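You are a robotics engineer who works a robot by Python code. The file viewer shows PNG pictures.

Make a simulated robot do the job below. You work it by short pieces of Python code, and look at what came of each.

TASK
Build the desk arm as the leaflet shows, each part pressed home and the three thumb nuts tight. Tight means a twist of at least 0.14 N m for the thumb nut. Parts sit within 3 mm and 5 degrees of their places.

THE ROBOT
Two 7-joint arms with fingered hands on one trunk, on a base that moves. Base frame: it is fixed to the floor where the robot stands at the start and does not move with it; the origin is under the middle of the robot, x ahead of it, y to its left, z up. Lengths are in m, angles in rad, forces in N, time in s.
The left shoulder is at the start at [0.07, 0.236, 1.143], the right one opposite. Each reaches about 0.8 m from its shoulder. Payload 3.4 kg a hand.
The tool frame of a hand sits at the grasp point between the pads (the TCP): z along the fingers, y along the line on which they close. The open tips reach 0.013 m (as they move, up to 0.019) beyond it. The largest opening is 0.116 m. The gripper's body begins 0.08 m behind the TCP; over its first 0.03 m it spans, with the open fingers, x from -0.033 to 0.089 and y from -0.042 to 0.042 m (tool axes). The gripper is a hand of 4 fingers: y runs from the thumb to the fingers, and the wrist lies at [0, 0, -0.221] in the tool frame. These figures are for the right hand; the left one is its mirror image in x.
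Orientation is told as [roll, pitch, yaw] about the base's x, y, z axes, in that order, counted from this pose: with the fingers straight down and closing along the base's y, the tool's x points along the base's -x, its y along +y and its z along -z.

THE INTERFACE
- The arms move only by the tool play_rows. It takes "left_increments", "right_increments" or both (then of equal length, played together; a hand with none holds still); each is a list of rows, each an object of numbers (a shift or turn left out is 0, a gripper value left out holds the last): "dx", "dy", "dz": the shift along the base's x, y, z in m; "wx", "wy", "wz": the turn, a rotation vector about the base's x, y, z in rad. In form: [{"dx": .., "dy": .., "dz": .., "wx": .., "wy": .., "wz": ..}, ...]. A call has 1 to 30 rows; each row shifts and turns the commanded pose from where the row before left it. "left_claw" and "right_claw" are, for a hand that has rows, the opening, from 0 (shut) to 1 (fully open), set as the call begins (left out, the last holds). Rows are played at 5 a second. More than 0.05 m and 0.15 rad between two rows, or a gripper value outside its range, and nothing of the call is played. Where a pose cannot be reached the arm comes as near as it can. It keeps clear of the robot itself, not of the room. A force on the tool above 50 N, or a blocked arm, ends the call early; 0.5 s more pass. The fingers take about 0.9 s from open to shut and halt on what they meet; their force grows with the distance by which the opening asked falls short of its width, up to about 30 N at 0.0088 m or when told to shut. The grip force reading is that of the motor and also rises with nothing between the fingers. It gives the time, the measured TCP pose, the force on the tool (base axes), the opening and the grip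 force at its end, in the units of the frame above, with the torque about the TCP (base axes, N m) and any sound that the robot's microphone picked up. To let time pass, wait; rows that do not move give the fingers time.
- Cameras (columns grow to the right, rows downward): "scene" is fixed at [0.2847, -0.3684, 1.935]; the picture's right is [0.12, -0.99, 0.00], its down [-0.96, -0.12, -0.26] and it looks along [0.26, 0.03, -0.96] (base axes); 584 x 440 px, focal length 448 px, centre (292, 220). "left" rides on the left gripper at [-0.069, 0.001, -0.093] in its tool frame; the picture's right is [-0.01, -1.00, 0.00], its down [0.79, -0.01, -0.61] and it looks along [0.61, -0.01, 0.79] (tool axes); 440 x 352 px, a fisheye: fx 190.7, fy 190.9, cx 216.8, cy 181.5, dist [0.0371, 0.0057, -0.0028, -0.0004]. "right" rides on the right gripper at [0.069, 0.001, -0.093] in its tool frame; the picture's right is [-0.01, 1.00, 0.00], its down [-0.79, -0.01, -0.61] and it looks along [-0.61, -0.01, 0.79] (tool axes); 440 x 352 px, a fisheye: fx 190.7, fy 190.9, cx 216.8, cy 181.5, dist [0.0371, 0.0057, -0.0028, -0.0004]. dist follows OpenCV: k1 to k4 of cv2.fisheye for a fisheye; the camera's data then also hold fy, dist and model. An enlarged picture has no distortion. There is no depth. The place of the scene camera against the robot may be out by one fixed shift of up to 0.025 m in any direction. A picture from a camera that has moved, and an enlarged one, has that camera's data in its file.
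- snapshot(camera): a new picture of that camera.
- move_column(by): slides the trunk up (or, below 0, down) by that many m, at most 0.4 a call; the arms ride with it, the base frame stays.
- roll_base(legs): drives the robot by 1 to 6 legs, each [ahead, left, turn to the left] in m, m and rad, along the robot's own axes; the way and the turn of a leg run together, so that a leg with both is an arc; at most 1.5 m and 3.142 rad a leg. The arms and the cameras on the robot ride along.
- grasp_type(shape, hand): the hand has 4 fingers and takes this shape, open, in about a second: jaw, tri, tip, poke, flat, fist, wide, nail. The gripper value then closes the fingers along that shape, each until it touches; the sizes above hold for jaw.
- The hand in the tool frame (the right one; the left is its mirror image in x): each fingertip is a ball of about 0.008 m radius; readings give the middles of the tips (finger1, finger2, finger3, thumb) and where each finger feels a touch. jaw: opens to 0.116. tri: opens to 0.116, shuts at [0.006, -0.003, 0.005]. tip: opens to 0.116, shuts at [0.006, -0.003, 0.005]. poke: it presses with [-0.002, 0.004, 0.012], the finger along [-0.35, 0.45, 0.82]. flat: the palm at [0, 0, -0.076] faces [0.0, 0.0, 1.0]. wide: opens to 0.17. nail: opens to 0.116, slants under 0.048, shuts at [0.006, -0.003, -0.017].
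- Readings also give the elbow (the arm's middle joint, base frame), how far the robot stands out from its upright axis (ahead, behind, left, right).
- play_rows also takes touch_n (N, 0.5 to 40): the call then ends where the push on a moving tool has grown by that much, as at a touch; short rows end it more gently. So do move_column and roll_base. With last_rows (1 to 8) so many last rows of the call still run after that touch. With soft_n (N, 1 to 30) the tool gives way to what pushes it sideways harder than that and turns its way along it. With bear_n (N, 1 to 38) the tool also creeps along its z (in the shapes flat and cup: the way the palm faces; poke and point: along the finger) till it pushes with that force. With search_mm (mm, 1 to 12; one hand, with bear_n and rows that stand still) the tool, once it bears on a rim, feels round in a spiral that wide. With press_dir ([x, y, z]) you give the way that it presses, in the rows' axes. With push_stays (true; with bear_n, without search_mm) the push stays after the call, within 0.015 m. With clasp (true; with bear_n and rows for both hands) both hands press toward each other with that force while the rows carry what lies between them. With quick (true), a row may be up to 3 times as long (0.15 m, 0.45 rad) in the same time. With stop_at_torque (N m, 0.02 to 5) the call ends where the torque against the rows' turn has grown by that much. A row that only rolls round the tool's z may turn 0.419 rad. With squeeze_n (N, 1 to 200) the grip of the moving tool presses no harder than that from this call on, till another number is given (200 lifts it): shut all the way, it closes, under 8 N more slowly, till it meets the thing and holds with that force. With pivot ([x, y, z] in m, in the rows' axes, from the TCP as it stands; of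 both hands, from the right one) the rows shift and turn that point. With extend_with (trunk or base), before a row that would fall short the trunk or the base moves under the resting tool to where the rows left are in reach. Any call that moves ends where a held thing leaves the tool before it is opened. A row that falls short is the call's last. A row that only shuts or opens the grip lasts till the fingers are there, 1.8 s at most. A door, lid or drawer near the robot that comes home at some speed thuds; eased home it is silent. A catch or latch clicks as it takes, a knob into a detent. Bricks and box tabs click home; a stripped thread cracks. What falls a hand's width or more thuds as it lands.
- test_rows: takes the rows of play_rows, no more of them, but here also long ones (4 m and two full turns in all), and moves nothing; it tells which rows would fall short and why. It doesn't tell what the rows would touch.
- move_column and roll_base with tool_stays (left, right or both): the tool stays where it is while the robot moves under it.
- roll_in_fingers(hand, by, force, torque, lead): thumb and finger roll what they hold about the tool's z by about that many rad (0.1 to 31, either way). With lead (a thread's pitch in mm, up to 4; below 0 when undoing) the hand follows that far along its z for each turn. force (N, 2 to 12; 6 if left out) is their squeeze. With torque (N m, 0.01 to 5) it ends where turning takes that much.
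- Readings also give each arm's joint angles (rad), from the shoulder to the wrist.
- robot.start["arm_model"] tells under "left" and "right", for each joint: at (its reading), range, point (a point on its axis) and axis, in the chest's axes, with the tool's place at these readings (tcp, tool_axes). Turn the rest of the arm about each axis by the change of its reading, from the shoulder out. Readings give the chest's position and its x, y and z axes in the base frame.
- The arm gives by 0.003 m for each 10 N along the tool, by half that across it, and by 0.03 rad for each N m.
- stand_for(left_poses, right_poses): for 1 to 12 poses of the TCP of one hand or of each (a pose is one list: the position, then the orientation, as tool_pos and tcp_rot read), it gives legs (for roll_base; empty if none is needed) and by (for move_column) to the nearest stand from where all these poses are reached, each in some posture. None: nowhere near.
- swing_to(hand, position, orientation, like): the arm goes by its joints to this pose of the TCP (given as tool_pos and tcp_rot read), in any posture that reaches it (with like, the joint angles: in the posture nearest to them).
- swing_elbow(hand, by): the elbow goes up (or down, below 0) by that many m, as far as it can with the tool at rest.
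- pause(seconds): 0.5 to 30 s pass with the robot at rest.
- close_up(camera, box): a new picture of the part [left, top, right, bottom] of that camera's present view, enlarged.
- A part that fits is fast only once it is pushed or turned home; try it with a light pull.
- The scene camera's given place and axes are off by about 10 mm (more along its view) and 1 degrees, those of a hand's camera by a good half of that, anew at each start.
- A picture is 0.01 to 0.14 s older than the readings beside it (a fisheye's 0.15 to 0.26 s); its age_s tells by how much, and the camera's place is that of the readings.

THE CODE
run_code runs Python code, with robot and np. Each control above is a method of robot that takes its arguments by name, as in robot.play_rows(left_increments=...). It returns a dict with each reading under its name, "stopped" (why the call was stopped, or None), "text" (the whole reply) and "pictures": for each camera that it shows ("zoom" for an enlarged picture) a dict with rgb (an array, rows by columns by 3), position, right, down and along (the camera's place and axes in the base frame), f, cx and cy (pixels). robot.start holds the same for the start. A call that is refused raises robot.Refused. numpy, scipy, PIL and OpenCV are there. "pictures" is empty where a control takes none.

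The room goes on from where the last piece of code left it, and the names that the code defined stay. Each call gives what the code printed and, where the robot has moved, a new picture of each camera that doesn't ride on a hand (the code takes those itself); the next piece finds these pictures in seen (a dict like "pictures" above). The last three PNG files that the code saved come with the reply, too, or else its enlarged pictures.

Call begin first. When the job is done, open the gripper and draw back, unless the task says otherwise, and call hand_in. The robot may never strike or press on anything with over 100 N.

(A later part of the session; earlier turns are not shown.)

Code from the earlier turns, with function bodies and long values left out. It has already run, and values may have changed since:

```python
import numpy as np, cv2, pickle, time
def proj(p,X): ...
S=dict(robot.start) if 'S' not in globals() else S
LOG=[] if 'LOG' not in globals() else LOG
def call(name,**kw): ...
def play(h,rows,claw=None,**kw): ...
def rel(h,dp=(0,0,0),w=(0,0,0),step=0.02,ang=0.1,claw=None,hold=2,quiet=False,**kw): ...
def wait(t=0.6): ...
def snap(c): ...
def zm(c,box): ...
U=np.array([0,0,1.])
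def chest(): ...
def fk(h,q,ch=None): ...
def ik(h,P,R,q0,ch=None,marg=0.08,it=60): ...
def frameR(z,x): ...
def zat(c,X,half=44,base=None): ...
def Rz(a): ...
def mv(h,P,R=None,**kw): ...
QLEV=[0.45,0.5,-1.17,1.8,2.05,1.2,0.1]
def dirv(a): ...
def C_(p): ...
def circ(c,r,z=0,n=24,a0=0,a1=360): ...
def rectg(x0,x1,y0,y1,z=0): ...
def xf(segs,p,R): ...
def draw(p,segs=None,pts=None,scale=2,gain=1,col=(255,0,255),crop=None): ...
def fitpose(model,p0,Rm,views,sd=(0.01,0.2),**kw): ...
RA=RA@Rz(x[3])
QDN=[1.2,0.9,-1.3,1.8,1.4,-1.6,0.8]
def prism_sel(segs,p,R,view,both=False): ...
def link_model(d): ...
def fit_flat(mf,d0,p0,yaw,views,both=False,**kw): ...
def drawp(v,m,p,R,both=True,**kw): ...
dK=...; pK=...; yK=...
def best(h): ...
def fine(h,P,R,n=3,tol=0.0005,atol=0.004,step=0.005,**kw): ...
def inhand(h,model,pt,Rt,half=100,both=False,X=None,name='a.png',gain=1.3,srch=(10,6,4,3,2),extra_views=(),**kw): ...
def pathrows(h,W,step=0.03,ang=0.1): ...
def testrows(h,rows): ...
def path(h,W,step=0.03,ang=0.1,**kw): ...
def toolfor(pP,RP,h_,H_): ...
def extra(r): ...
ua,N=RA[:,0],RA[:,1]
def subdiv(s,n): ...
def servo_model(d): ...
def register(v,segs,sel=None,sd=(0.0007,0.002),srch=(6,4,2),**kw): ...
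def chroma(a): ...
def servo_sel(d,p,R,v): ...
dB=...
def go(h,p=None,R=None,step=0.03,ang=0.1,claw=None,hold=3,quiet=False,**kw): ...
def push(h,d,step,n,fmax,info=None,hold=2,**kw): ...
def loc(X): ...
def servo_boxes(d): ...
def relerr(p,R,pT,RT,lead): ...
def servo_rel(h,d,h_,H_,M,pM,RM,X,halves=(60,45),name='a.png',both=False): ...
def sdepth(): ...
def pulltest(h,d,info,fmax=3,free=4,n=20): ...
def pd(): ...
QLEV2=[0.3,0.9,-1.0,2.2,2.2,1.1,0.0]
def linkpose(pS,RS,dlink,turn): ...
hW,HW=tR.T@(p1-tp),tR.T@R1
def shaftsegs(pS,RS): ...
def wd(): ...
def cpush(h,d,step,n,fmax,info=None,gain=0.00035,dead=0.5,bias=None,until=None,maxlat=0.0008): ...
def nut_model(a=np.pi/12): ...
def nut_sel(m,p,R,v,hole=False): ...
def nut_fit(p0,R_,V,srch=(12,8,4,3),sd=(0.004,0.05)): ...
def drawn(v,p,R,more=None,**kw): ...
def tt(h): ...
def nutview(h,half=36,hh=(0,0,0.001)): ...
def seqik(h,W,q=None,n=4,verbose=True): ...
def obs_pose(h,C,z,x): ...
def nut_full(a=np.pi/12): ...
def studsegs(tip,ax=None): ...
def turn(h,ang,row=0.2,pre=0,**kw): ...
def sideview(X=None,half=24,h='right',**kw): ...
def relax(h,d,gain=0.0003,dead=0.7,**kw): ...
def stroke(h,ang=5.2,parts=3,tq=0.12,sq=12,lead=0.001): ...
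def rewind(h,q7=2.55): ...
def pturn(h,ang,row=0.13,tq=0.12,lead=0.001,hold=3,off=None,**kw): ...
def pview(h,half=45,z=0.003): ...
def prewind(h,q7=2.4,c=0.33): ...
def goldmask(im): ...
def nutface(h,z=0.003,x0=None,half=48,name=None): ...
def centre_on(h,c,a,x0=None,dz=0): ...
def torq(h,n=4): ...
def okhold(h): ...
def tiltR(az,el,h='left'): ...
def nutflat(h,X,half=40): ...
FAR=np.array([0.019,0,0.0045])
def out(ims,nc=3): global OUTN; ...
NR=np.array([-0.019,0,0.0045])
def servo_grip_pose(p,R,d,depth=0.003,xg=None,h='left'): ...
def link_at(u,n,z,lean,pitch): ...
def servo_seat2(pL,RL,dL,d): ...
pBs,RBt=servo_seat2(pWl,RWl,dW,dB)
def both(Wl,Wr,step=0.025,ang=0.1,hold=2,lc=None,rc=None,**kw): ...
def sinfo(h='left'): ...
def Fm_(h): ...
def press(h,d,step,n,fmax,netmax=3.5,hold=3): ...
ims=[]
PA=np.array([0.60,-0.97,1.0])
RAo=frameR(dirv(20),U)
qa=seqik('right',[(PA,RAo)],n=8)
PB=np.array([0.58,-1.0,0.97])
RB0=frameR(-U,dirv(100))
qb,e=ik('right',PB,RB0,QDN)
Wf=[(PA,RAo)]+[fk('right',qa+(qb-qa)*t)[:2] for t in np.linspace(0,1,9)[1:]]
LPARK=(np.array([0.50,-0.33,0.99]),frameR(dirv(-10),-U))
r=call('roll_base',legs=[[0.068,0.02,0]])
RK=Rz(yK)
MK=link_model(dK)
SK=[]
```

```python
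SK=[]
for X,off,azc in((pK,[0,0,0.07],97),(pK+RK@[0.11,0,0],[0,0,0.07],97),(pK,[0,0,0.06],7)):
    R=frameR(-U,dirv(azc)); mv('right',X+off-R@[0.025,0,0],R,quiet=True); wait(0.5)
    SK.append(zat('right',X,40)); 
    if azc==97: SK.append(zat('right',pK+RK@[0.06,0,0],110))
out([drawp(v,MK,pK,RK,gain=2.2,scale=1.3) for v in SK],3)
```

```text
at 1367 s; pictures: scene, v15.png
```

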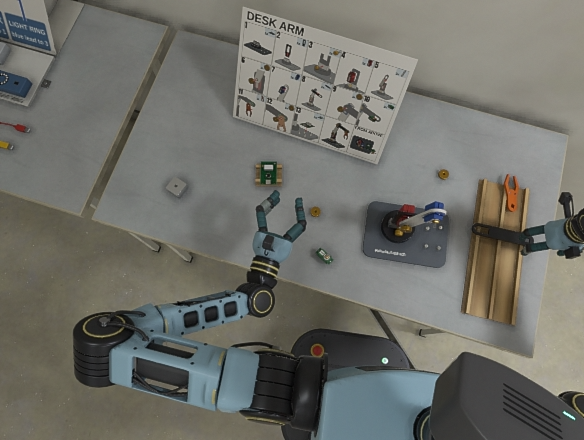

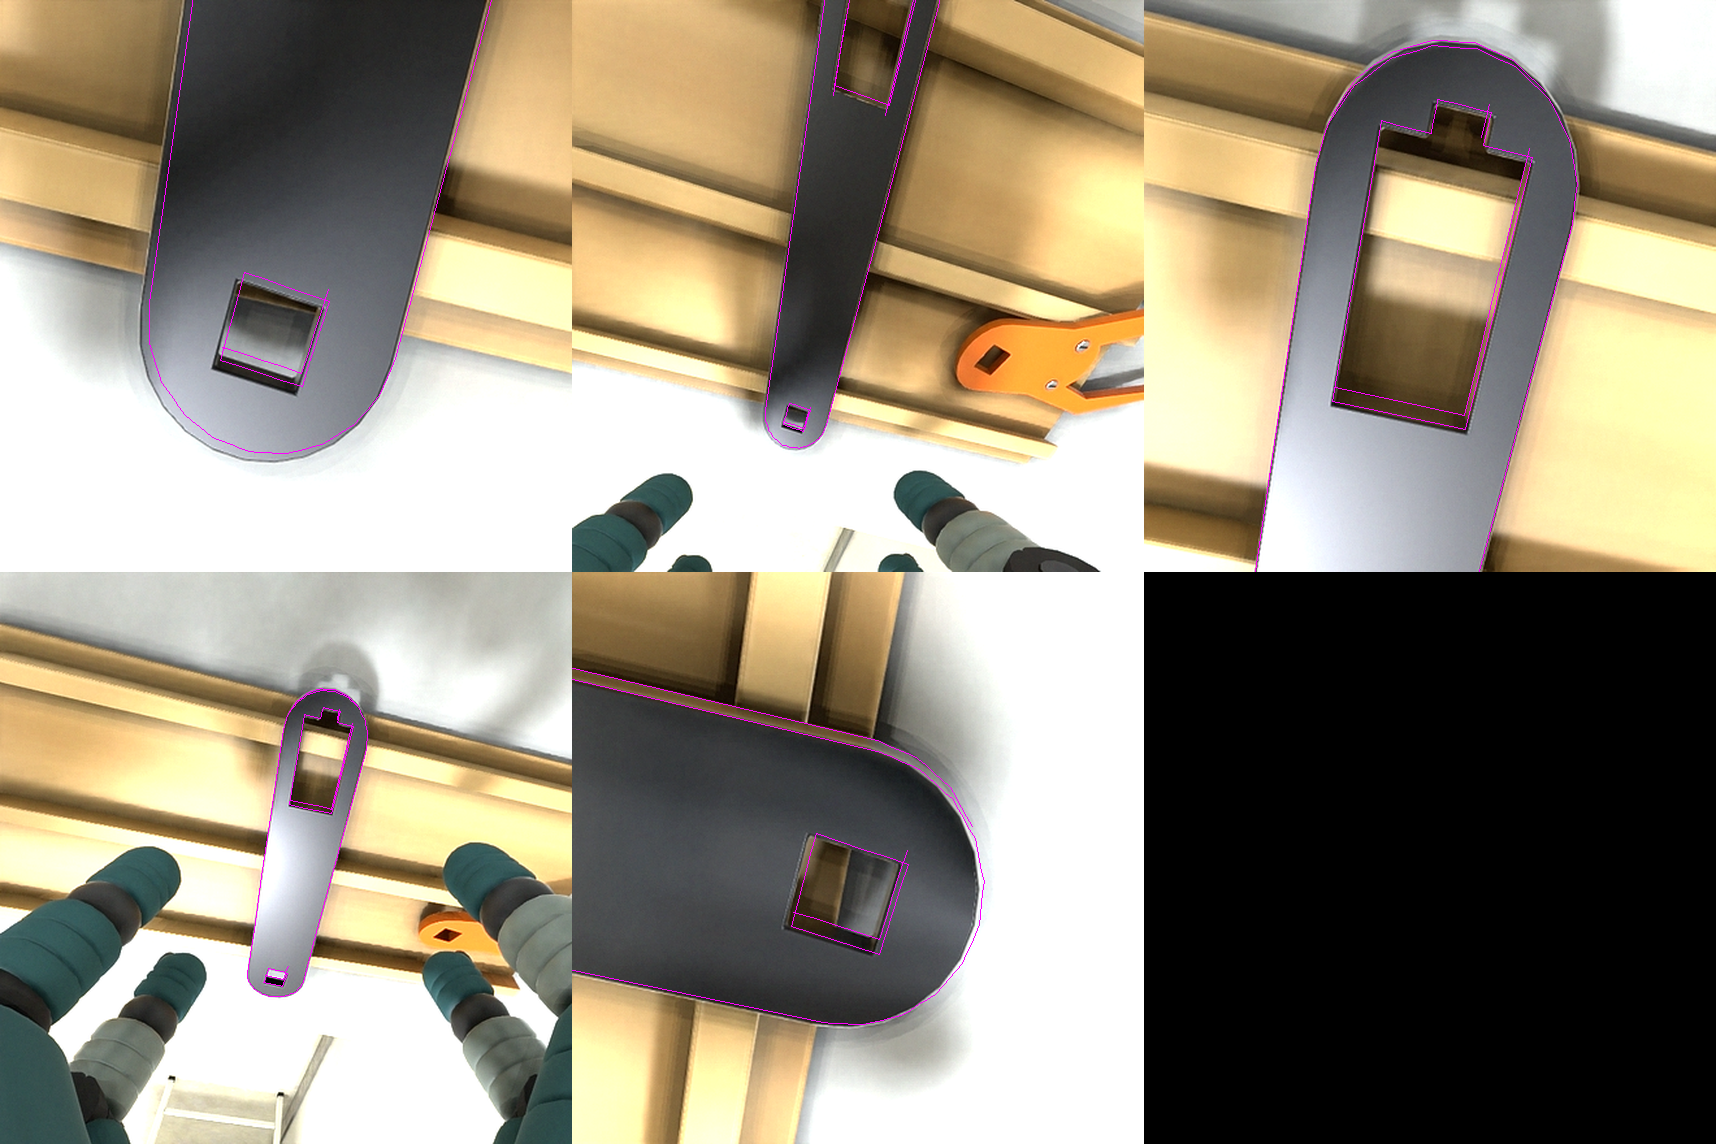

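```python
pK,yK,dK=fit_flat(link_model,dK,pK,yK,SK,srch=(10,6,3,2),prior=[.002]*3+[.03]+[.0005]*5+[.0005,.05,.0001]); RK=Rz(yK); MK=link_model(dK); print(pK,np.degrees(yK),(dK*1000).round(1),np.degrees(dK[6]))
n3=np.array([0.7534,-0.7074,0.8143]); R3=frameR(-U,dirv(175))
W3=[(np.array([0.64,-0.88,0.90]),frameR(-U,dirv(100))),(np.array([0.72,-0.80,0.89]),R3),(n3+[0,0,0.05],R3)]
seqik('right',W3,n=8); r=path('right',W3,0.025,0.12,claw=0.25); wait(0.5)
n3,an3,I=nutflat('right',n3,40); out([I])
```

```text
efit n=1287/4730 med|r|=0.64px inl=0.72
[ 0.5969 -0.9234  0.8206] 82.71025365634401 [ 15.9 125.4  98.4 131.4   9.4   5.4 -79.    5.4] -4.525969325734187
[ 0.64 -0.88  0.9 ] z [-0. -0. -1.] q [ 0.99  0.86 -0.98  1.51  1.2  -1.68  0.35] e0.0000 wr [ 0.64 -0.88  1.12] el [ 0.36 -1.    1.1 ]
[ 0.72 -0.8   0.89] z [-0. -0. -1.] q [ 1.22  0.46 -1.16  1.    1.18 -1.6  -1.01] e0.0000 wr [ 0.72 -0.8   1.11] el [ 0.43 -0.91  1.11]
[ 0.753 -0.707  0.864] z [-0. -0. -1.] q [ 1.33 -0.06 -1.2   0.27  1.14 -1.44 -1.17] e0.0001 wr [ 0.75 -0.71  1.09] el [ 0.46 -0.77  1.14]
right p=[0.7539, -0.7073, 0.8668] rpy=[0.001, 0.002, -0.117] F=[-0.55, 0.03, 0.01] M=[-0.01, -0.03, 0.01] w=0.03 g=0.0
   q [1.314, -0.019, -1.171, 0.368, 1.107, -1.471, -1.122] elbow [0.4617, -0.7831, 1.1306]
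nut [ 0.7554 -0.711   0.8143] flats at -13.5
at 1376 s; pictures: scene, v16.png
```

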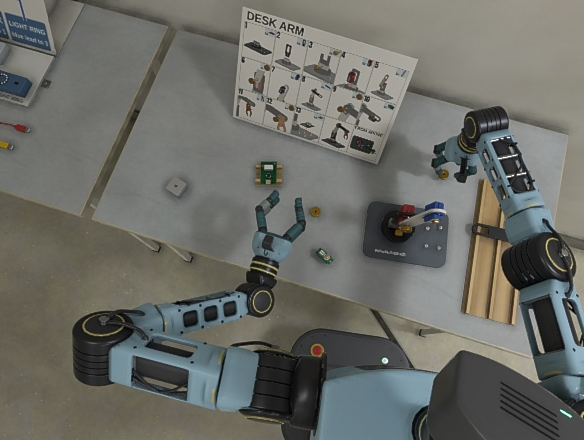

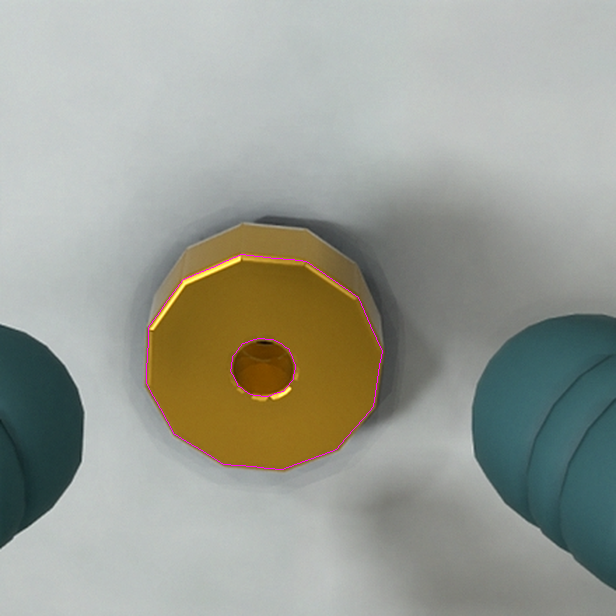

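```python
R3=frameR(-U,dirv(166.5+1.33))
mv('right',n3+[0,0,0.05],R3,claw=0.16,quiet=True)
r=call('move_column',by=-0.035); print(extra(r),S['right_tool_pos'],S['right_elbow'])
def cage_pick(h,c,R,sq=10):
    go(h,[c[0],c[1],0.826],R,step=0.008,claw=0.16,touch_n=3,quiet=True)
    go(h,[c[0],c[1],0.8175],R,step=0.004,touch_n=3,quiet=True); fine(h,np.array([c[0],c[1],0.8152]),R,n=2,touch_n=3)
    for cl,s in((0.07,6),(0.0,6),(0.0,sq)): r=play(h,[{}]*4,cl,squeeze_n=s)
    print(tt(h)); r=rel(h,U*0.025,step=0.006,quiet=True); print(tt(h),extra(r))
    return nutview(h)[1]
out([cage_pick('right',n3,R3)]); print(S['right_joint angles'])
```

```text
[] [0.7561, -0.7094, 0.8286] [0.4584, -0.7778, 1.1004]
fine err mm [ 0.96 -0.06  0.87] deg [ 0.25 -0.27 -0.03] F [0.0, -0.32, -0.01]
w=0.0002 g=7.0 F=[0.05, 0.02, 0.27] tips=[[18.7, 2.9, 2.5], [-19.0, 3.1, 3.5], [-18.7, -3.0, 2.6], [19.3, -3.8, 3.2]] touch=[None, [-0.0129, 0.001, 0.0029], [-0.0131, -0.0014, 0.0034], None]
w=0.0002 g=6.9 F=[0.32, 0.12, 0.6] tips=[[18.9, 2.6, 3.6], [-19.0, 3.1, 3.5], [-19.1, -3.2, 4.2], [19.3, -3.8, 3.2]] touch=[[0.0127, 0.0019, 0.0043], [-0.0127, 0.0013, 0.0033], [-0.0136, -0.0015, 0.004], [0.0128, -0.0004, 0.0029]] []
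[1.34, 0.023, -1.271, 0.433, 1.204, -1.487, -0.969]
at 1388 s; pictures: scene, v17.png
```

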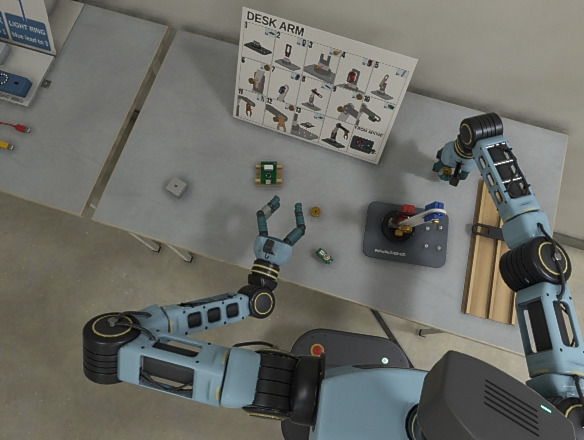

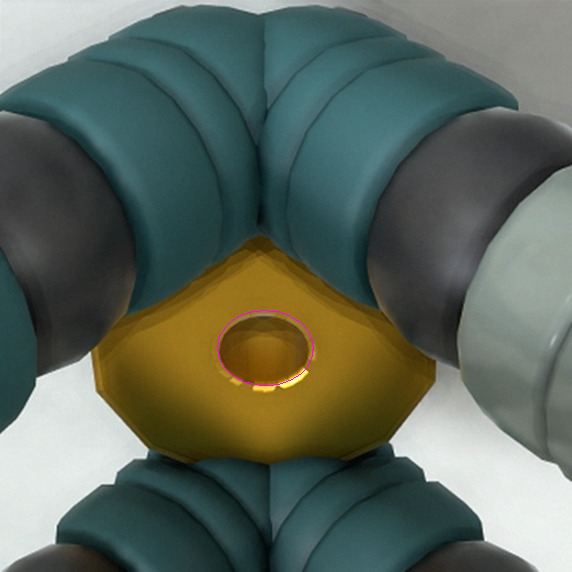

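```python
n3=np.array([0.475,-0.525,0.8143]); R3b=frameR(-U,dirv(180))
W3=[(np.array([0.72,-0.775,0.848]),R3),(np.array([0.47,-0.77,0.848]),R3b),(np.array([0.455,-0.70,0.842]),R3b),(np.array([0.455,-0.56,0.836]),R3b),(n3+[0,0,0.016],R3b)]
seqik('right',W3,n=8); r=path('right',W3,0.018,0.1); print(tt('right'))
def cage_put(h):
    p=best(h)[0]; rel(h,-U*(p[2]-0.8195),step=0.004,quiet=True,touch_n=2)
    push(h,-U,0.001,7,0.8,hold=2); play(h,[{}]*4,0.08); play(h,[{}]*3,0.25); rel(h,U*0.045,step=0.012,quiet=True)
if not r['stopped']: cage_put('right')
n3,an3,I=nutflat('right',n3,40); out([I])
```

```text
[ 0.72  -0.775  0.848] z [-0. -0. -1.] q [ 1.25  0.43 -1.25  1.    1.23 -1.56 -0.83] e0.0000 wr [ 0.72 -0.77  1.07] el [ 0.44 -0.9   1.08]
[ 0.47  -0.77   0.848] z [-0. -0. -1.] q [ 0.97  1.08 -1.26  2.29  1.22 -1.58 -0.41] e0.0000 wr [ 0.47 -0.77  1.07] el [ 0.32 -1.03  1.08]
[ 0.455 -0.7    0.842] z [-0. -0. -1.] q [ 0.98  0.83 -1.32  2.28  1.14 -1.67 -0.2 ] e0.0000 wr [ 0.46 -0.7   1.06] el [ 0.36 -0.99  1.05]
[ 0.455 -0.56   0.836] z [-0. -0. -1.] q [ 1.02  0.29 -1.41  1.96  1.07 -1.75  0.  ] e0.0000 wr [ 0.45 -0.56  1.06] el [ 0.42 -0.86  1.02]
[ 0.475 -0.525  0.83 ] z [-0. -0. -1.] q [ 1.04  0.16 -1.41  1.78  1.06 -1.73 -0.04] e0.0001 wr [ 0.48 -0.52  1.05] el [ 0.43 -0.82  1.02]
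right p=[0.4758, -0.525, 0.8312] rpy=[0.0, -0.002, -0.025] F=[-0.8, 1.0, -0.8] M=[0.03, -0.02, 0.03] w=0.0002 g=7.3
   q [0.995, 0.143, -1.379, 1.772, 1.018, -1.759, -0.054] elbow [0.4259, -0.8251, 1.01]
w=0.0002 g=7.3 F=None tips=[[19.1, 3.1, 4.4], [-19.7, 2.5, 4.3], [-19.4, -3.0, 4.6], [18.9, -2.8, 4.6]] touch=None
   0 [0.477, -0.5241, 0.8175] F [-0.1 -0.  -0.5] M [-0.04, -0.03, 0.08]
   1 [0.4766, -0.526, 0.8167] F [-0.2  0.1 -0.2] M [-0.04, -0.02, 0.01]
   2 [0.4767, -0.5262, 0.8164] F [-0.  -0.   0.2] M [-0.02, 0.01, 0.0]
   3 [0.4759, -0.5231, 0.8156] F [ 0.5 -0.2  2.9] M [0.0, 0.03, 0.0] stopped in row 3 (right hand): the force on the tool changed by as much as was asked; the commanded pose now lies on the row's line, as far along as the tool got
nut [ 0.476  -0.5244  0.8143] flats at -7.5
at 1408 s; pictures: scene, v18.png
```

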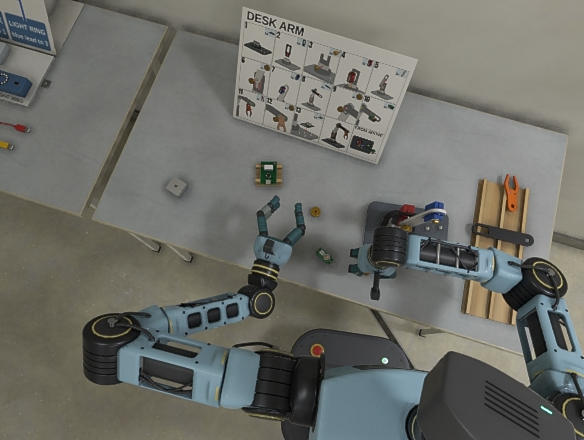

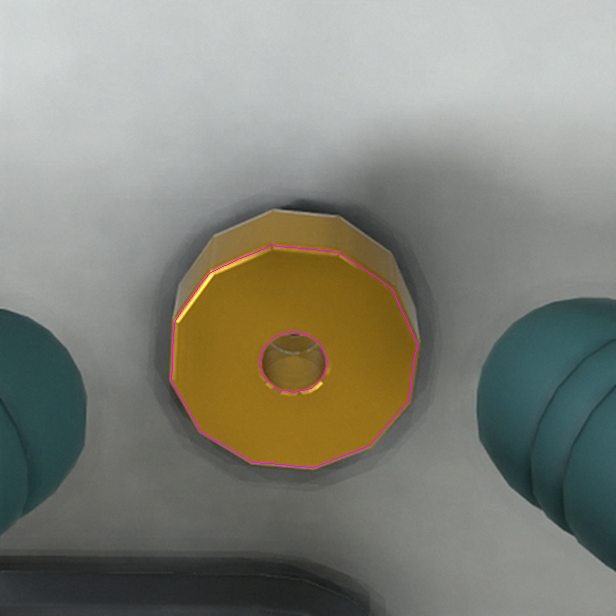

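```python
print([(i,k) for i,(n,k,t) in enumerate(LOG) if i<548 and 'squeeze_n' in k and k['squeeze_n']!=200]); print(hW*1000)
path('right',[(np.array([0.45,-0.58,0.87]),R3b),(np.array([0.45,-0.78,0.88]),R3b),(np.array([0.60,-0.87,0.89]),R3b)],0.03,0.1,claw=1.0,squeeze_n=200)
call('move_column',by=0.035)
XC=np.array([0.718,-0.88,0.817]); SC=[]
for off,azc in(([0.0,0,0.075],180),([0.02,0.0,0.075],100),([0.0,0.0,0.075],250)):
    R=frameR(-U,dirv(azc)); mv('right',XC+off,R,quiet=True,ang=0.14); wait(0.5); SC.append(zat('right',XC,75))
out([draw(v,gain=1.4,scale=1.36) for v in SC],3)
```

```text
[(160, {'right_claw': 0.0, 'squeeze_n': 25}), (239, {'left_claw': 0.09, 'squeeze_n': 20}), (243, {'left_claw': 0.04, 'squeeze_n': 15}), (244, {'left_claw': 0.0, 'squeeze_n': 15}), (290, {'left_claw': 0.0, 'squeeze_n': 28}), (309, {'left_claw': 0.0, 'squeeze_n': 15}), (322, {'right_claw': 0.0, 'squeeze_n': 20}), (330, {'left_claw': 0.0, 'squeeze_n': 30}), (375, {'left_claw': 0.0, 'squeeze_n': 22}), (434, {'left_claw': 0.0, 'squeeze_n': 20}), (470, {'right_claw': 0.0, 'squeeze_n': 20}), (473, {'left_claw': 0.0, 'squeeze_n': 20}), (503, {'right_claw': 0.0, 'squeeze_n': 25})]
[-17.3988  -0.2604   1.272 ]
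right p=[0.5994, -0.8712, 0.889] rpy=[0.001, -0.002, -0.025] F=[0.5, -0.4, -0.4] M=[-0.01, 0.01, 0.0] w=0.1158 g=0.0
   q [1.154, 1.044, -1.187, 1.766, 1.372, -1.621, -0.895] elbow [0.3383, -1.0324, 1.102]
right at [0.7373, -0.8766, 0.8898] err [ 0.7 -3.4  2.2] [-0.  -0.2 -0. ] F [0.72, -0.02, 0.12] w 0.1158
at 1423 s; pictures: scene, v19.png
```

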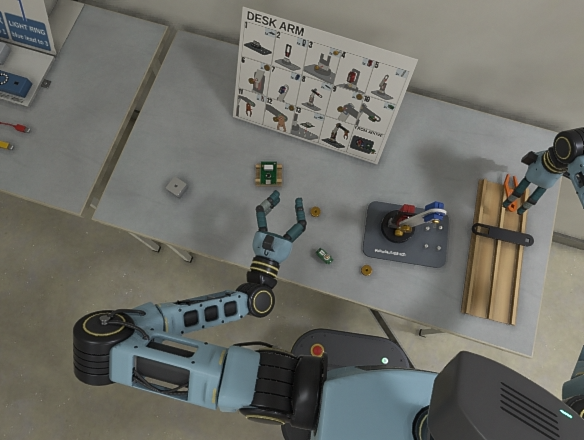

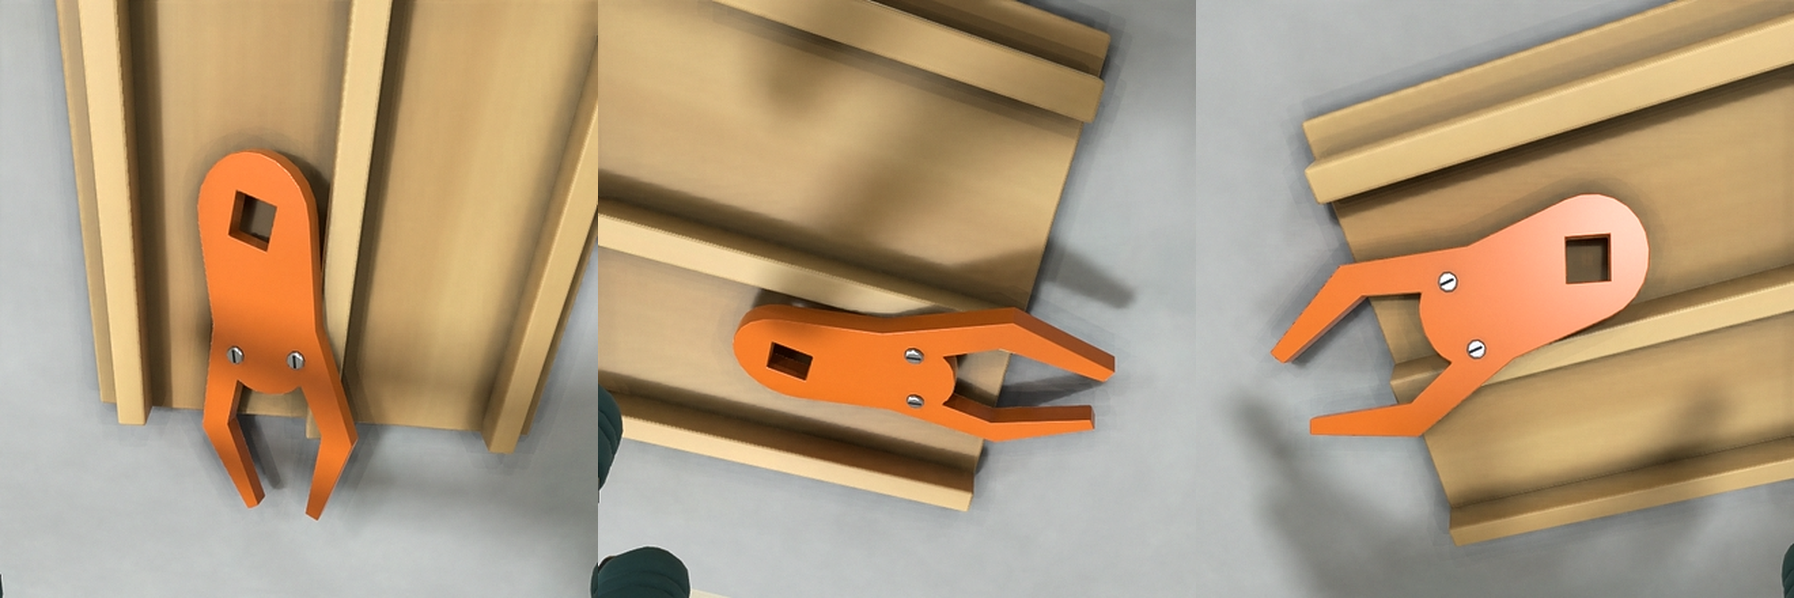

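```python
Rg=frameR(-U,-RK[:,0]); pK[2]=0.821
Pg=pK+RK@[0.063,0,-0.0027+0.0045]
mv('right',Pg+[0,0,0.035],Rg,claw=0.40,quiet=True); print(S['right_joint angles'])
go('right',Pg+[0,0,0.016],Rg,step=0.008,touch_n=3,quiet=True)
tp,tR=best('right'); a,B=inhand('right',MK,tR.T@(pK-tp),tR.T@RK,half=120,name='v_k0.png',gain=1.8,sd=(0.002,0.02))
pK2=tp+tR@a; print(pK2,pK)
```

```text
[1.117, 0.981, -1.328, 1.684, 1.311, -1.461, -2.358]
efit n=448/956 med|r|=0.36px inl=0.87
in hand [62.05 -1.25 16.74] [-0.21  0.15 -0.24]
[ 0.5985 -0.9222  0.8206] [ 0.5969 -0.9234  0.821 ]
at 1427 s; pictures: scene, v_k0.png
```

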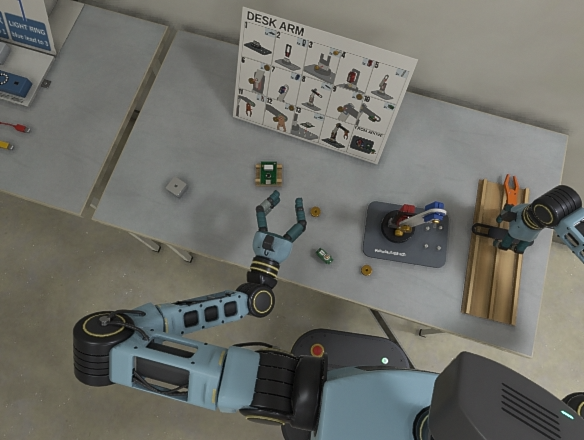

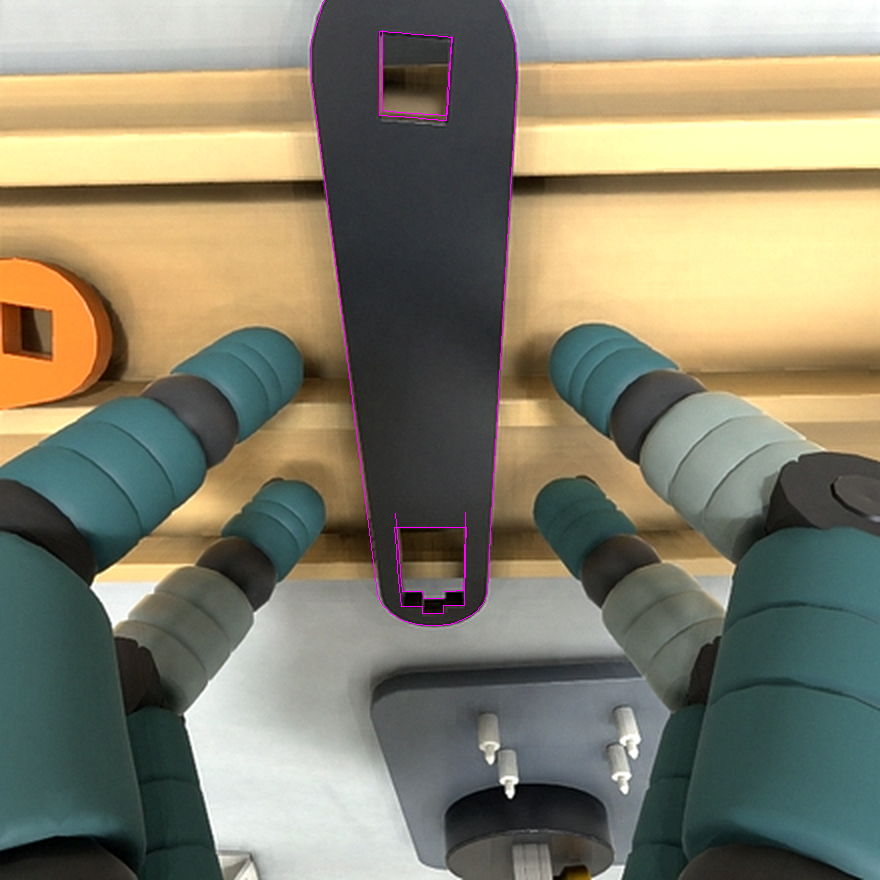

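```python
pK=np.r_[pK2[:2],0.8208]; Pg=pK+RK@[0.063,0,-0.0027+0.0042]
go('right',Pg+[0,0,0.003],Rg,step=0.005,touch_n=3); fine('right',Pg,Rg,n=2,tol=0.0007,touch_n=3)
r=play('right',[{}]*3,0.29,squeeze_n=8); r=play('right',[{}]*4,0.0,squeeze_n=8); r=play('right',[{}]*4,0.0,squeeze_n=25); print(tt('right'))
tp,tR=best('right'); hK,HK=tR.T@(pK-tp),tR.T@RK
r=rel('right',U*0.05,step=0.008,quiet=True); print(tt('right'),extra(r))
hK,HK=inhand('right',MK,hK,HK,half=140,X=[0.025,0,0],name='v_k1.png',gain=1.8,sd=(0.002,0.03))
```

```text
right at [0.6057, -0.8601, 0.8255] err [ 0.8  0.4 -0.2] [-0.2  0.  -0.2] F [0.05, 0.06, 0.19] w 0.0451
fine err mm [ 0.82 -1.07 -0.85] deg [ 0.46 -0.27  0.25] F [0.08, -0.44, 0.11]
w=0.0278 g=25.1 F=[0.06, 0.03, -0.15] tips=[[19.4, 20.4, 3.3], [-18.9, 20.3, 3.6], [-18.9, -20.0, 3.8], [19.0, -20.9, 2.5]] touch=[[0.0194, 0.0164, 0.0039], [-0.0188, 0.0164, 0.0043], [-0.0197, -0.0155, 0.0047], [0.0181, -0.0149, 0.0035]]
w=0.0278 g=25.6 F=[-0.04, -0.23, 0.06] tips=[[19.4, 20.4, 3.3], [-18.9, 20.3, 3.6], [-18.9, -20.0, 3.8], [19.0, -20.9, 2.5]] touch=[[0.0193, 0.0155, 0.0043], [-0.0189, 0.0164, 0.0042], [-0.0184, -0.0155, 0.004], [0.0172, -0.0147, 0.0041]] []
efit n=375/956 med|r|=0.31px inl=0.98
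in hand [63.    0.06  0.66] [0.26 0.53 0.29]
at 1435 s; pictures: scene, v_k1.png
```

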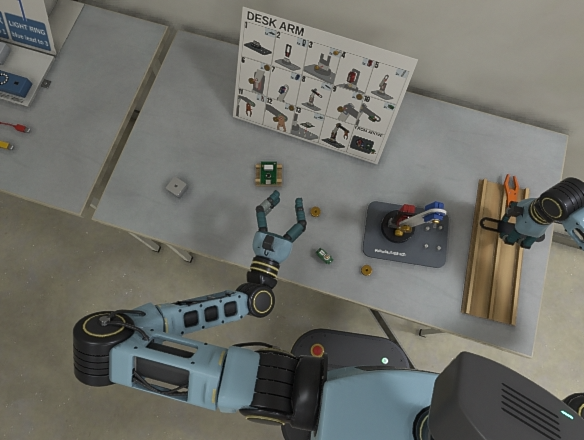

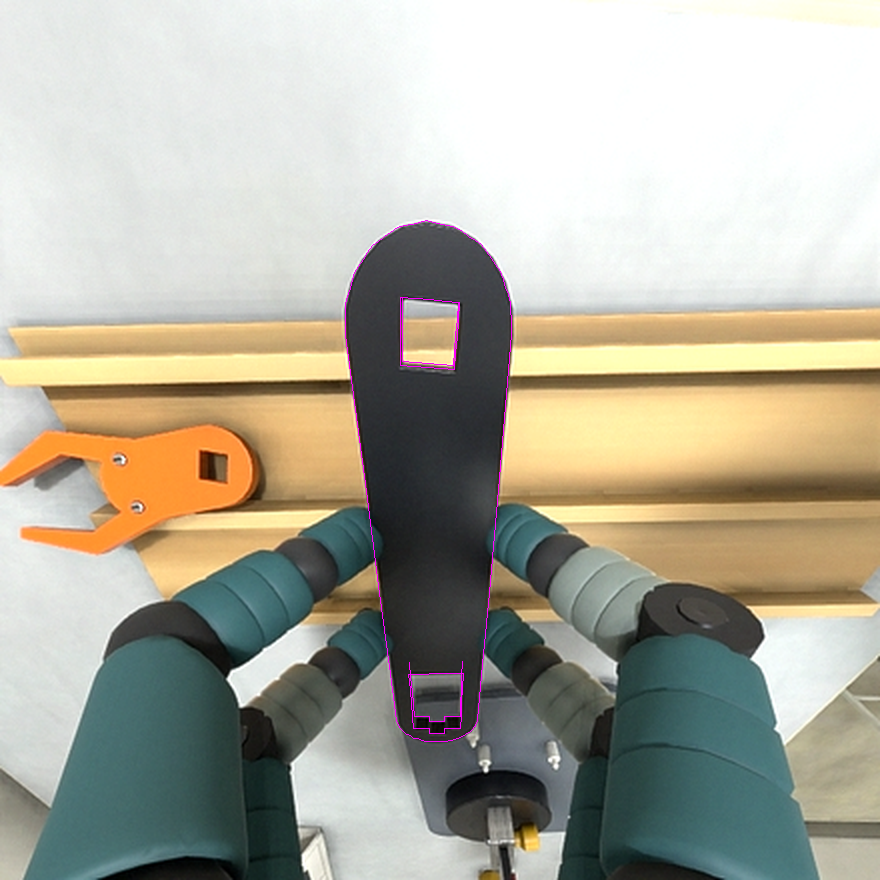

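```python
def link_on(pS,RS,d,quarter): return pS+RS@[0,0,0.0005+d[7]],RS@Rz(-np.radians(90*quarter)-d[6])
dK[6]=np.radians(-5.0); MK=link_model(dK)
pKs,RKs=link_on(pBs,RBt,dK,1); print(loc(pKs),RA.T@RKs[:,0])
Pi,Ri=toolfor(pKs+RKs[:,2]*0.035,RKs,hK,HK)
Rcl=frameR(ua,-U); Pcl=pBs+RBt@[-0.0115,0,-0.0154]-Rcl@FAR
c,C=chest(); x0,y0,_=S['robot x, y, heading']
for x,y in((0.05,-0.52),(0.02,-0.50),(0.0,-0.50),(0.02,-0.46),(0.0,-0.56)):
    ch=(c+[x-x0,y-y0,0],C)
    print(x,y,'R',*[np.round(a,2) for a in ik('right',Pi,Ri,[0.3,0.9,-1.0,2.2,2.2,1.1,-1.3],ch)],'L',*[np.round(a,3) for a in ik('left',Pcl,Rcl,[1.15,0.75,-1.7,1.3,0.15,1.0,2.4],ch)])
PA=np.array([0.58,-0.97,0.97]); RAo=frameR(-U,dirv(100))
W0=[(np.array([0.60,-0.90,0.92]),frameR(-U,dirv(200))),(PA,RAo)]; qa=seqik('right',W0,n=8)
PB=np.array([0.58,-0.94,1.02]); RB0=frameR(dirv(15),dirv(105))
qb,e=ik('right',PB,RB0,[0.6,1.5,-1.29,1.9,1.5,0.6,0]); print(qb,e)
Wf=W0+[fk('right',qa+(qb-qa)*t)[:2] for t in np.linspace(0,1,9)[1:]]
seqik('right',Wf); print(testrows('right',pathrows('right',Wf,0.03,0.1)))
```

```text
[ 32.2 -43.1 196.3] [ 0.9854  0.0042 -0.1702]
0.05 -0.52 R [ 0.25  0.89 -1.04  2.42  2.22  1.27 -1.5 ] 0.0 L [ 1.361  0.48  -1.714  1.315  0.173  0.767  2.738] 0.0
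0.02 -0.5 R [ 0.3   0.94 -0.98  2.35  2.3   1.19 -1.45] 0.0 L [ 1.366  0.33  -1.717  1.078  0.175  0.853  2.771] 0.0
0.0 -0.5 R [ 0.34  0.9  -0.97  2.29  2.34  1.15 -1.46] 0.0 L [ 1.367  0.251 -1.721  0.912  0.172  0.939  2.795] 0.0
0.02 -0.46 R [ 0.26  1.11 -0.93  2.38  2.32  1.13 -1.32] 0.0 L [ 1.36   0.205 -1.715  0.978  0.183  0.827  2.774] 0.0
0.0 -0.56 R [ 0.39  0.67 -1.05  2.22  2.28  1.23 -1.6 ] 0.0 L [ 1.375  0.417 -1.726  1.019  0.161  0.999  2.792] 0.0
[ 0.6  -0.9   0.92] z [-0. -0. -1.] q [ 1.15  1.09 -1.19  1.72  1.38 -1.6  -1.33] e0.0001 wr [ 0.6  -0.9   1.14] el [ 0.33 -1.04  1.14]
[ 0.58 -0.97  0.97] z [-0. -0. -1.] q [ 1.16  1.26 -1.08  1.72  1.46 -1.68  0.24] e0.0000 wr [ 0.58 -0.97  1.19] el [ 0.29 -1.06  1.16]
[ 0.5354  1.8497 -1.3423  2.2291  1.6388  0.8029 -0.283 ] 6.417312545125085e-06
[ 0.6  -0.9   0.92] z [-0. -0. -1.] q [ 1.15  1.09 -1.19  1.72  1.38 -1.6  -1.33] e0.0000 wr [ 0.6  -0.9   1.14] el [ 0.33 -1.04  1.14]
[ 0.58 -0.97  0.97] z [-0. -0. -1.] q [ 1.16  1.26 -1.08  1.72  1.46 -1.68  0.24] e0.0000 wr [ 0.58 -0.97  1.19] el [ 0.29 -1.06  1.16]
[ 0.6   -0.954  0.941] z [ 0.17  0.1  -0.98] q [ 1.06  1.33 -1.08  1.78  1.48 -1.38  0.18] e0.0000 wr [ 0.56 -0.98  1.16] el [ 0.27 -1.07  1.16]
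[ 0.616 -0.937  0.924] z [ 0.34  0.2  -0.92] q [ 0.96  1.4  -1.1   1.84  1.5  -1.07  0.11] e0.0000 wr [ 0.54 -0.98  1.13] el [ 0.25 -1.07  1.16]
[ 0.625 -0.923  0.918] z [ 0.5   0.28 -0.82] q [ 0.88  1.48 -1.13  1.91  1.53 -0.75  0.05] e0.0000 wr [ 0.52 -0.99  1.1 ] el [ 0.23 -1.08  1.17]
[ 0.629 -0.913  0.922] z [ 0.63  0.34 -0.69] q [ 0.81  1.55 -1.18  1.97  1.55 -0.44 -0.02] e0.0000 wr [ 0.49 -0.99  1.08] el [ 0.22 -1.08  1.18]
[ 0.626 -0.908  0.936] z [ 0.76  0.37 -0.54] q [ 0.76  1.63 -1.23  2.04  1.57 -0.13 -0.08] e0.0001 wr [ 0.46 -0.99  1.06] el [ 0.2  -1.08  1.19]
[ 0.618 -0.911  0.958] z [ 0.86  0.37 -0.36] q [ 0.72  1.7  -1.3   2.1   1.59  0.18 -0.15] e0.0000 wr [ 0.43 -0.99  1.04] el [ 0.19 -1.08  1.2 ]
[ 0.602 -0.922  0.987] z [ 0.93  0.32 -0.18] q [ 0.69  1.77 -1.38  2.17  1.61  0.48 -0.22] e0.0000 wr [ 0.4  -0.99  1.03] el [ 0.17 -1.08  1.22]
[ 0.58 -0.94  1.02] z [ 0.97  0.24 -0.  ] q [ 0.68  1.84 -1.47  2.23  1.62  0.77 -0.29] e0.0000 wr [ 0.36 -0.99  1.02] el [ 0.16 -1.07  1.23]
every row is in reach
right fingertips at the last pose, as now bent (base frame): [[0.58, -0.921, 1.041], [0.589, -0.958, 1.041], [0.589, -0.958, 1.0], [0.579, -0.921, 1.0]]
at 1435 s; pictures: scene
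```

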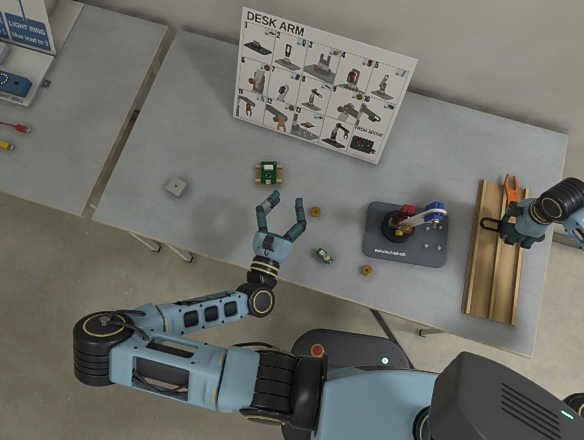

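```python
r=path('right',Wf,0.025,0.1); print(tt('right'))
r=call('roll_base',legs=[[-0.11,0.046,0]]); print(S['robot x, y, heading'],extra(r))
hK,HK=inhand('right',MK,hK,HK,half=140,X=[0.025,0,0],name=None,sd=(0.002,0.03))
Rcl=frameR(ua,U); Pcl=pBs+RBt@[-0.0115,0,-0.0154]-Rcl@NR
Pi,Ri=toolfor(pKs+RKs[:,2]*0.035,RKs,hK,HK)
WL=[(np.array([0.54,-0.42,1.03]),frameR(dirv(-45),-U)@Rz(1.5)),(Pcl-ua*0.075,Rcl)]; WR=[(Pi+ua*0.08-N*0.01,Ri),(Pi,Ri)]
seqik('left',WL,n=8); seqik('right',WR,n=8)
r=both(WL,WR,lc=0.6,hold=3)
out([draw(snap('left'),gain=1.4,scale=2),drawp(zat('right',pBs,70),MK,*[a for a in (best('right')[0]+best('right')[1]@hK,best('right')[1]@HK)],gain=1.6,scale=1.6)])
```

```text
right p=[0.5798, -0.9413, 1.0199] rpy=[1.57, 0.006, -1.336] F=[0.5, -0.7, 0.8] M=[0.03, -0.03, 0.01] w=0.0277 g=25.3
   q [1.096, 1.895, -1.777, 2.272, 1.59, 0.621, -0.293] elbow [0.1288, -1.0734, 1.1983]
w=0.0277 g=25.3 F=None tips=[[19.4, 20.0, 3.4], [-18.9, 20.3, 3.6], [-18.9, -20.0, 3.8], [17.9, -20.5, 4.5]] touch=[[0.0184, 0.0157, 0.0038], [-0.0192, 0.0152, 0.0037], [-0.0187, -0.0148, 0.0046], [0.0198, -0.0167, 0.0043]]
[0.0173, -0.5203, -0.027] []
efit n=378/956 med|r|=0.25px inl=1.00
in hand [63.03 -1.13  0.49] [-0.02  0.18 -0.72]
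[ 0.54 -0.42  1.03] z [ 0.69 -0.72  0.  ] q [ 0.41  1.16 -0.79  2.15  1.78  0.09 -0.64] e0.0001 wr [ 0.39 -0.26  1.03] el [ 0.17 -0.05  1.06]
[ 0.576 -0.544  1.047] z [-0.05 -1.    0.  ] q [ 1.3   0.59 -1.54  1.22 -0.04  0.97 -0.24] e0.0000 wr [ 0.59 -0.32  1.05] el [ 0.33 -0.16  1.11]
[ 0.498 -0.766  1.027] z [ 1.   -0.05  0.03] q [ 1.    1.29 -1.68  2.43  2.38  1.3  -1.07] e0.0080 wr [ 0.28 -0.75  1.01] el [ 0.16 -1.02  1.12]
[ 0.512 -0.686  1.027] z [ 1.   -0.05  0.03] q [ 0.96  0.96 -1.61  2.38  2.47  1.49 -1.28] e0.0000 wr [ 0.29 -0.68  1.02] el [ 0.23 -0.97  1.07]
left [-50.4 -24.5 205.4] q [1.236, 0.602, -1.484, 1.236, -0.099, 0.956, -0.222] F [0.19, -0.04, -0.25]
right [ 94.4 -82.1 186.1] q [1.089, 0.939, -1.791, 2.365, 2.457, 1.557, -1.194] F [-0.08, 0.06, -0.42]
at 1457 s; pictures: scene, v20.png
```

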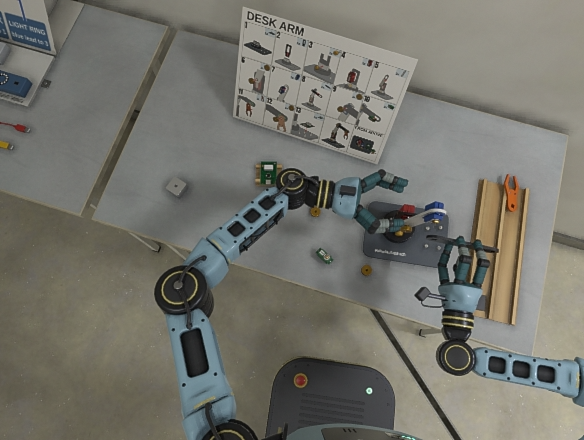

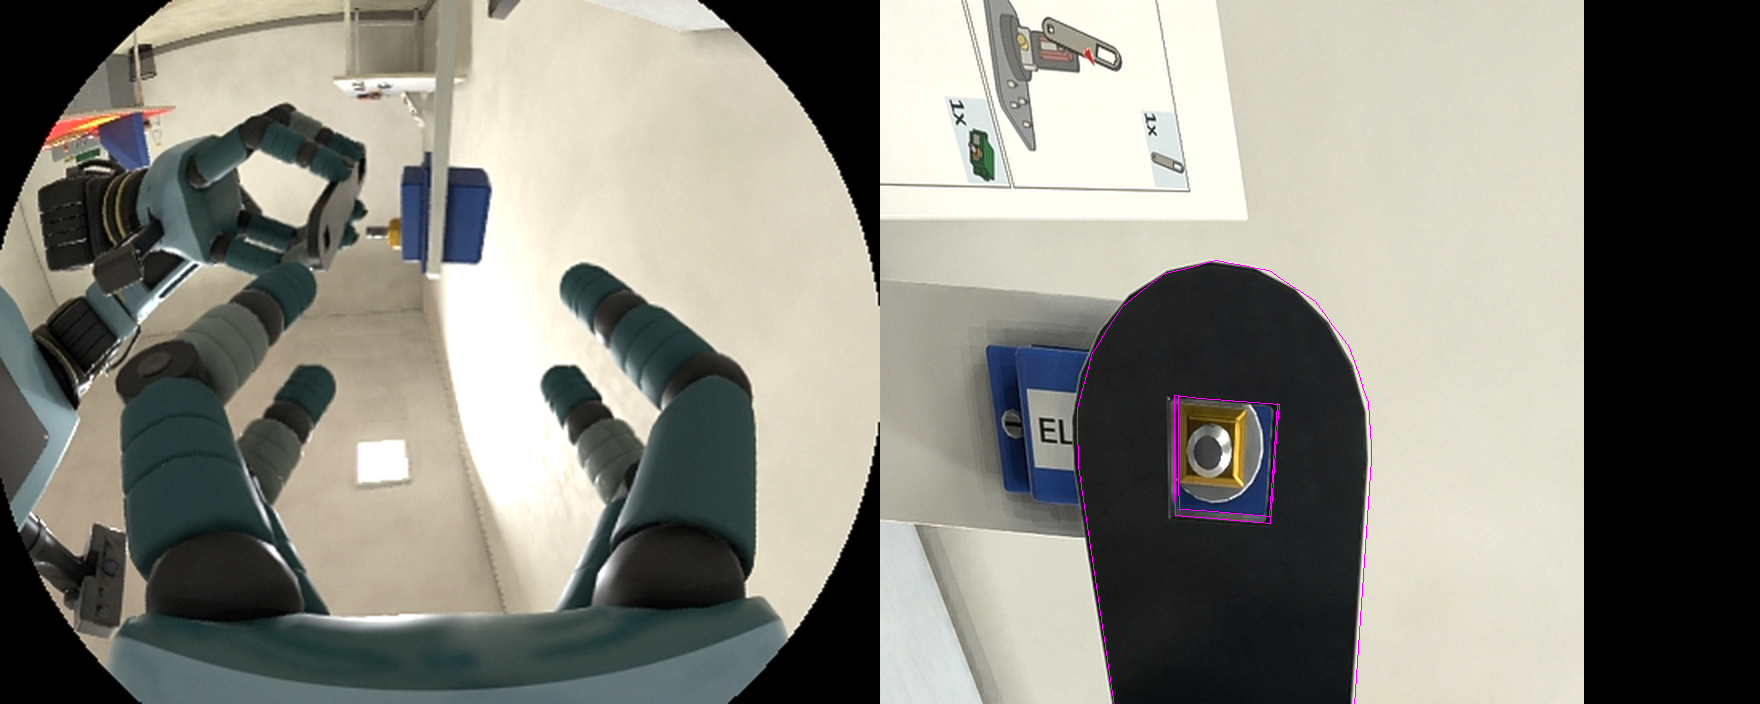

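```python
def shaft_model(d):
    sh,sz,zt=d[10],d[11],d[13]
    return np.concatenate([subdiv(rectg(-sh,sh,-sh,sh,sz-0.001),2),circ((0,0),0.002,zt,10),circ((0,0),0.003,zt-0.001,12)])
def occl(v,M,p,R,hole=None,dil=9):
    q=C_(v); mk=np.zeros(q['rgb'].shape[:2],np.uint8); n=len(M)//2
    uv=proj(q,xf(M,p,R).reshape(-1,3)); cv2.fillConvexPoly(mk,cv2.convexHull(uv.astype(np.int32)),1)
    if hole is not None:
        k=np.zeros_like(mk); k2=k.copy()
        cv2.fillConvexPoly(k,proj(q,xf(M[hole,0],p,R)).astype(np.int32),1); cv2.fillConvexPoly(k2,proj(q,xf(M[n+np.array(hole),0],p,R)).astype(np.int32),1); mk[(k&k2)>0]=0
    return cv2.dilate(mk,np.ones((dil,dil),np.uint8))>0
def plate_rel(h,M,h_,H_,dS,pS,RS,halves=(60,45),hole=None,X=None):
    o='right' if h=='left' else 'left'; X=pS+RS@[-0.003,0,0.008] if X is None else X; n=len(M)//2; hole=list(range(n-4,n)) if hole is None else hole
    V=[zat(h,X,halves[0]),zat(o,X,halves[1])]; W=[]; ms=servo_model(dS); ims=[]
    for i,v in enumerate(V):
        q=dict(C_(v)); tp,tR=C_(V[0])['tp'],C_(V[0])['tR']; q['mask']=occl(v,M,tp+tR@h_,tR@H_,hole if i==0 else None,7 if i==0 else 15)
        sg=ms[servo_sel(dS,pS,RS,v)]
        if i==0: sg=np.concatenate([sg,shaft_model(dS)])
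        q=register(q,xf(sg,pS,RS),None,srch=(14,8,5,3,2),feat=chroma if i else None,thr=3,sd=(0.001,0.002)); q.pop('mask'); W.append((q,xf(sg,pS,RS)))
    print('reg',[(RA.T@v['reg'][:3]*1000).round(1) for v,_ in W]); Q=[v for v,_ in W]
    p0,R_=Q[0]['tp']+Q[0]['tR']@h_,Q[0]['tR']@H_
    p1,R1=fitpose(M,p0,R_,Q,sel=[prism_sel(M,p0,R_,v) for v in Q],srch=(10,6,4,3,2),sd=(0.004,0.05))
    return p1,R1,[draw(v,np.concatenate([s,xf(M[prism_sel(M,p1,R1,v,True)],p1,R1)]),gain=1.7,scale=1.7) for v,s in W]
p1,R1,ims=plate_rel('right',MK,hK,HK,dB,pBs,RBt,halves=(60,55),X=pBs+RBt@[-0.003,0,0.015]); relerr(p1,R1,pKs+RKs[:,2]*0.035,RKs,[0,0,-0.0054]); out(ims)
```

```text
reg [array([0.2, 3.8, 0.2]), array([ 1.3, -1.2, -0.4])]
efit n=226/1912 med|r|=0.76px inl=0.57
offset mm [-0.48 -6.22 -0.12] turn deg [2.47 1.05 1.09]
at 1457 s; pictures: v21.png
```

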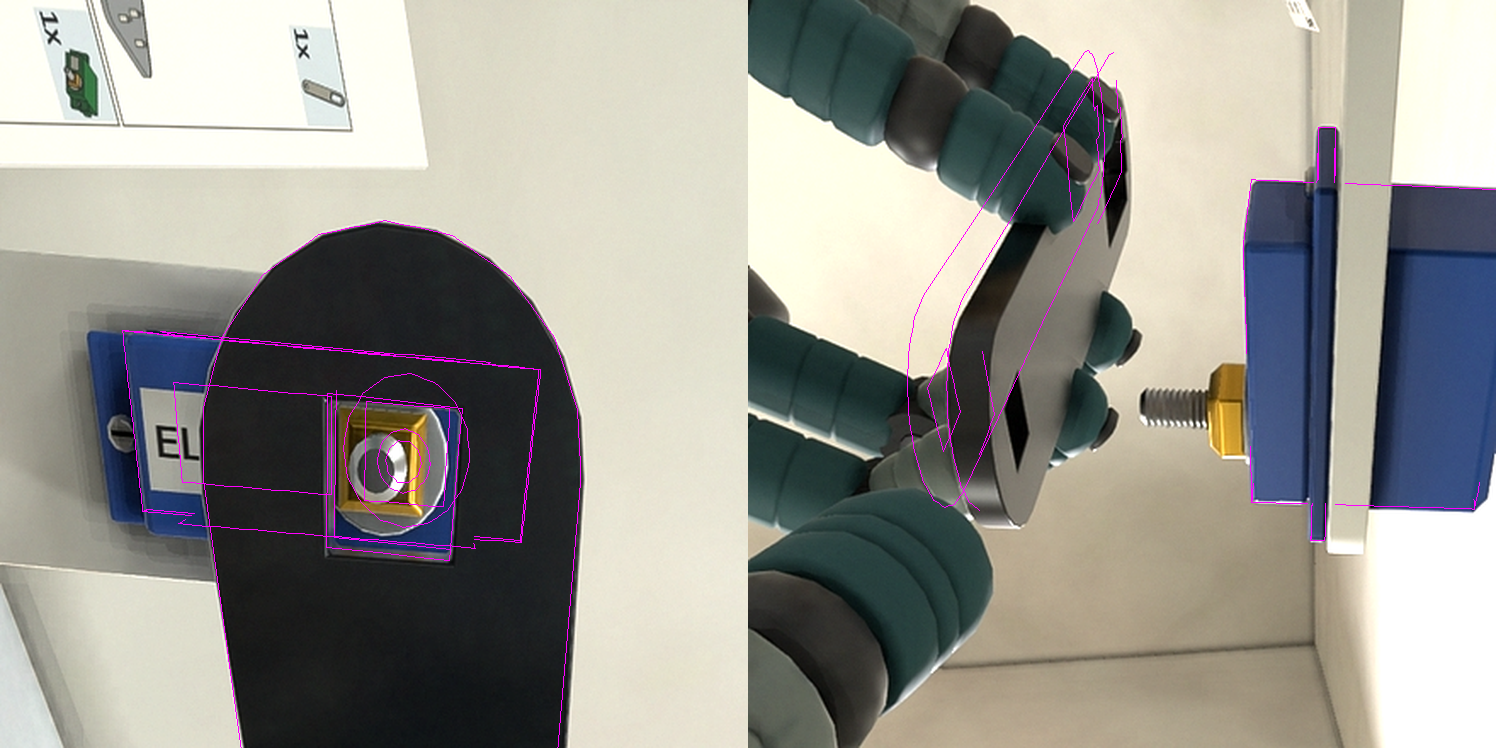

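```python
d=-RKs[:,2]
rel('right',-U*0.0021+d*0.012,step=0.004,quiet=True,touch_n=2); rel('right',d*0.012,step=0.003,quiet=True,touch_n=2,hold=3)
V=[zat('right',pBs+RBt@[0,0,0.012],36),zat('left',pBs+RBt@[0,0,0.012],36)]
tp,tR=best('right'); print(loc(tp+tR@hK),Fm_('right'))
out([draw(v,gain=1.7,scale=2) for v in V])
```

```text
[ 31.6 -58.4 194.6] [ 0.36 -0.03 -0.07]
at 1460 s; pictures: scene, v22.png
```

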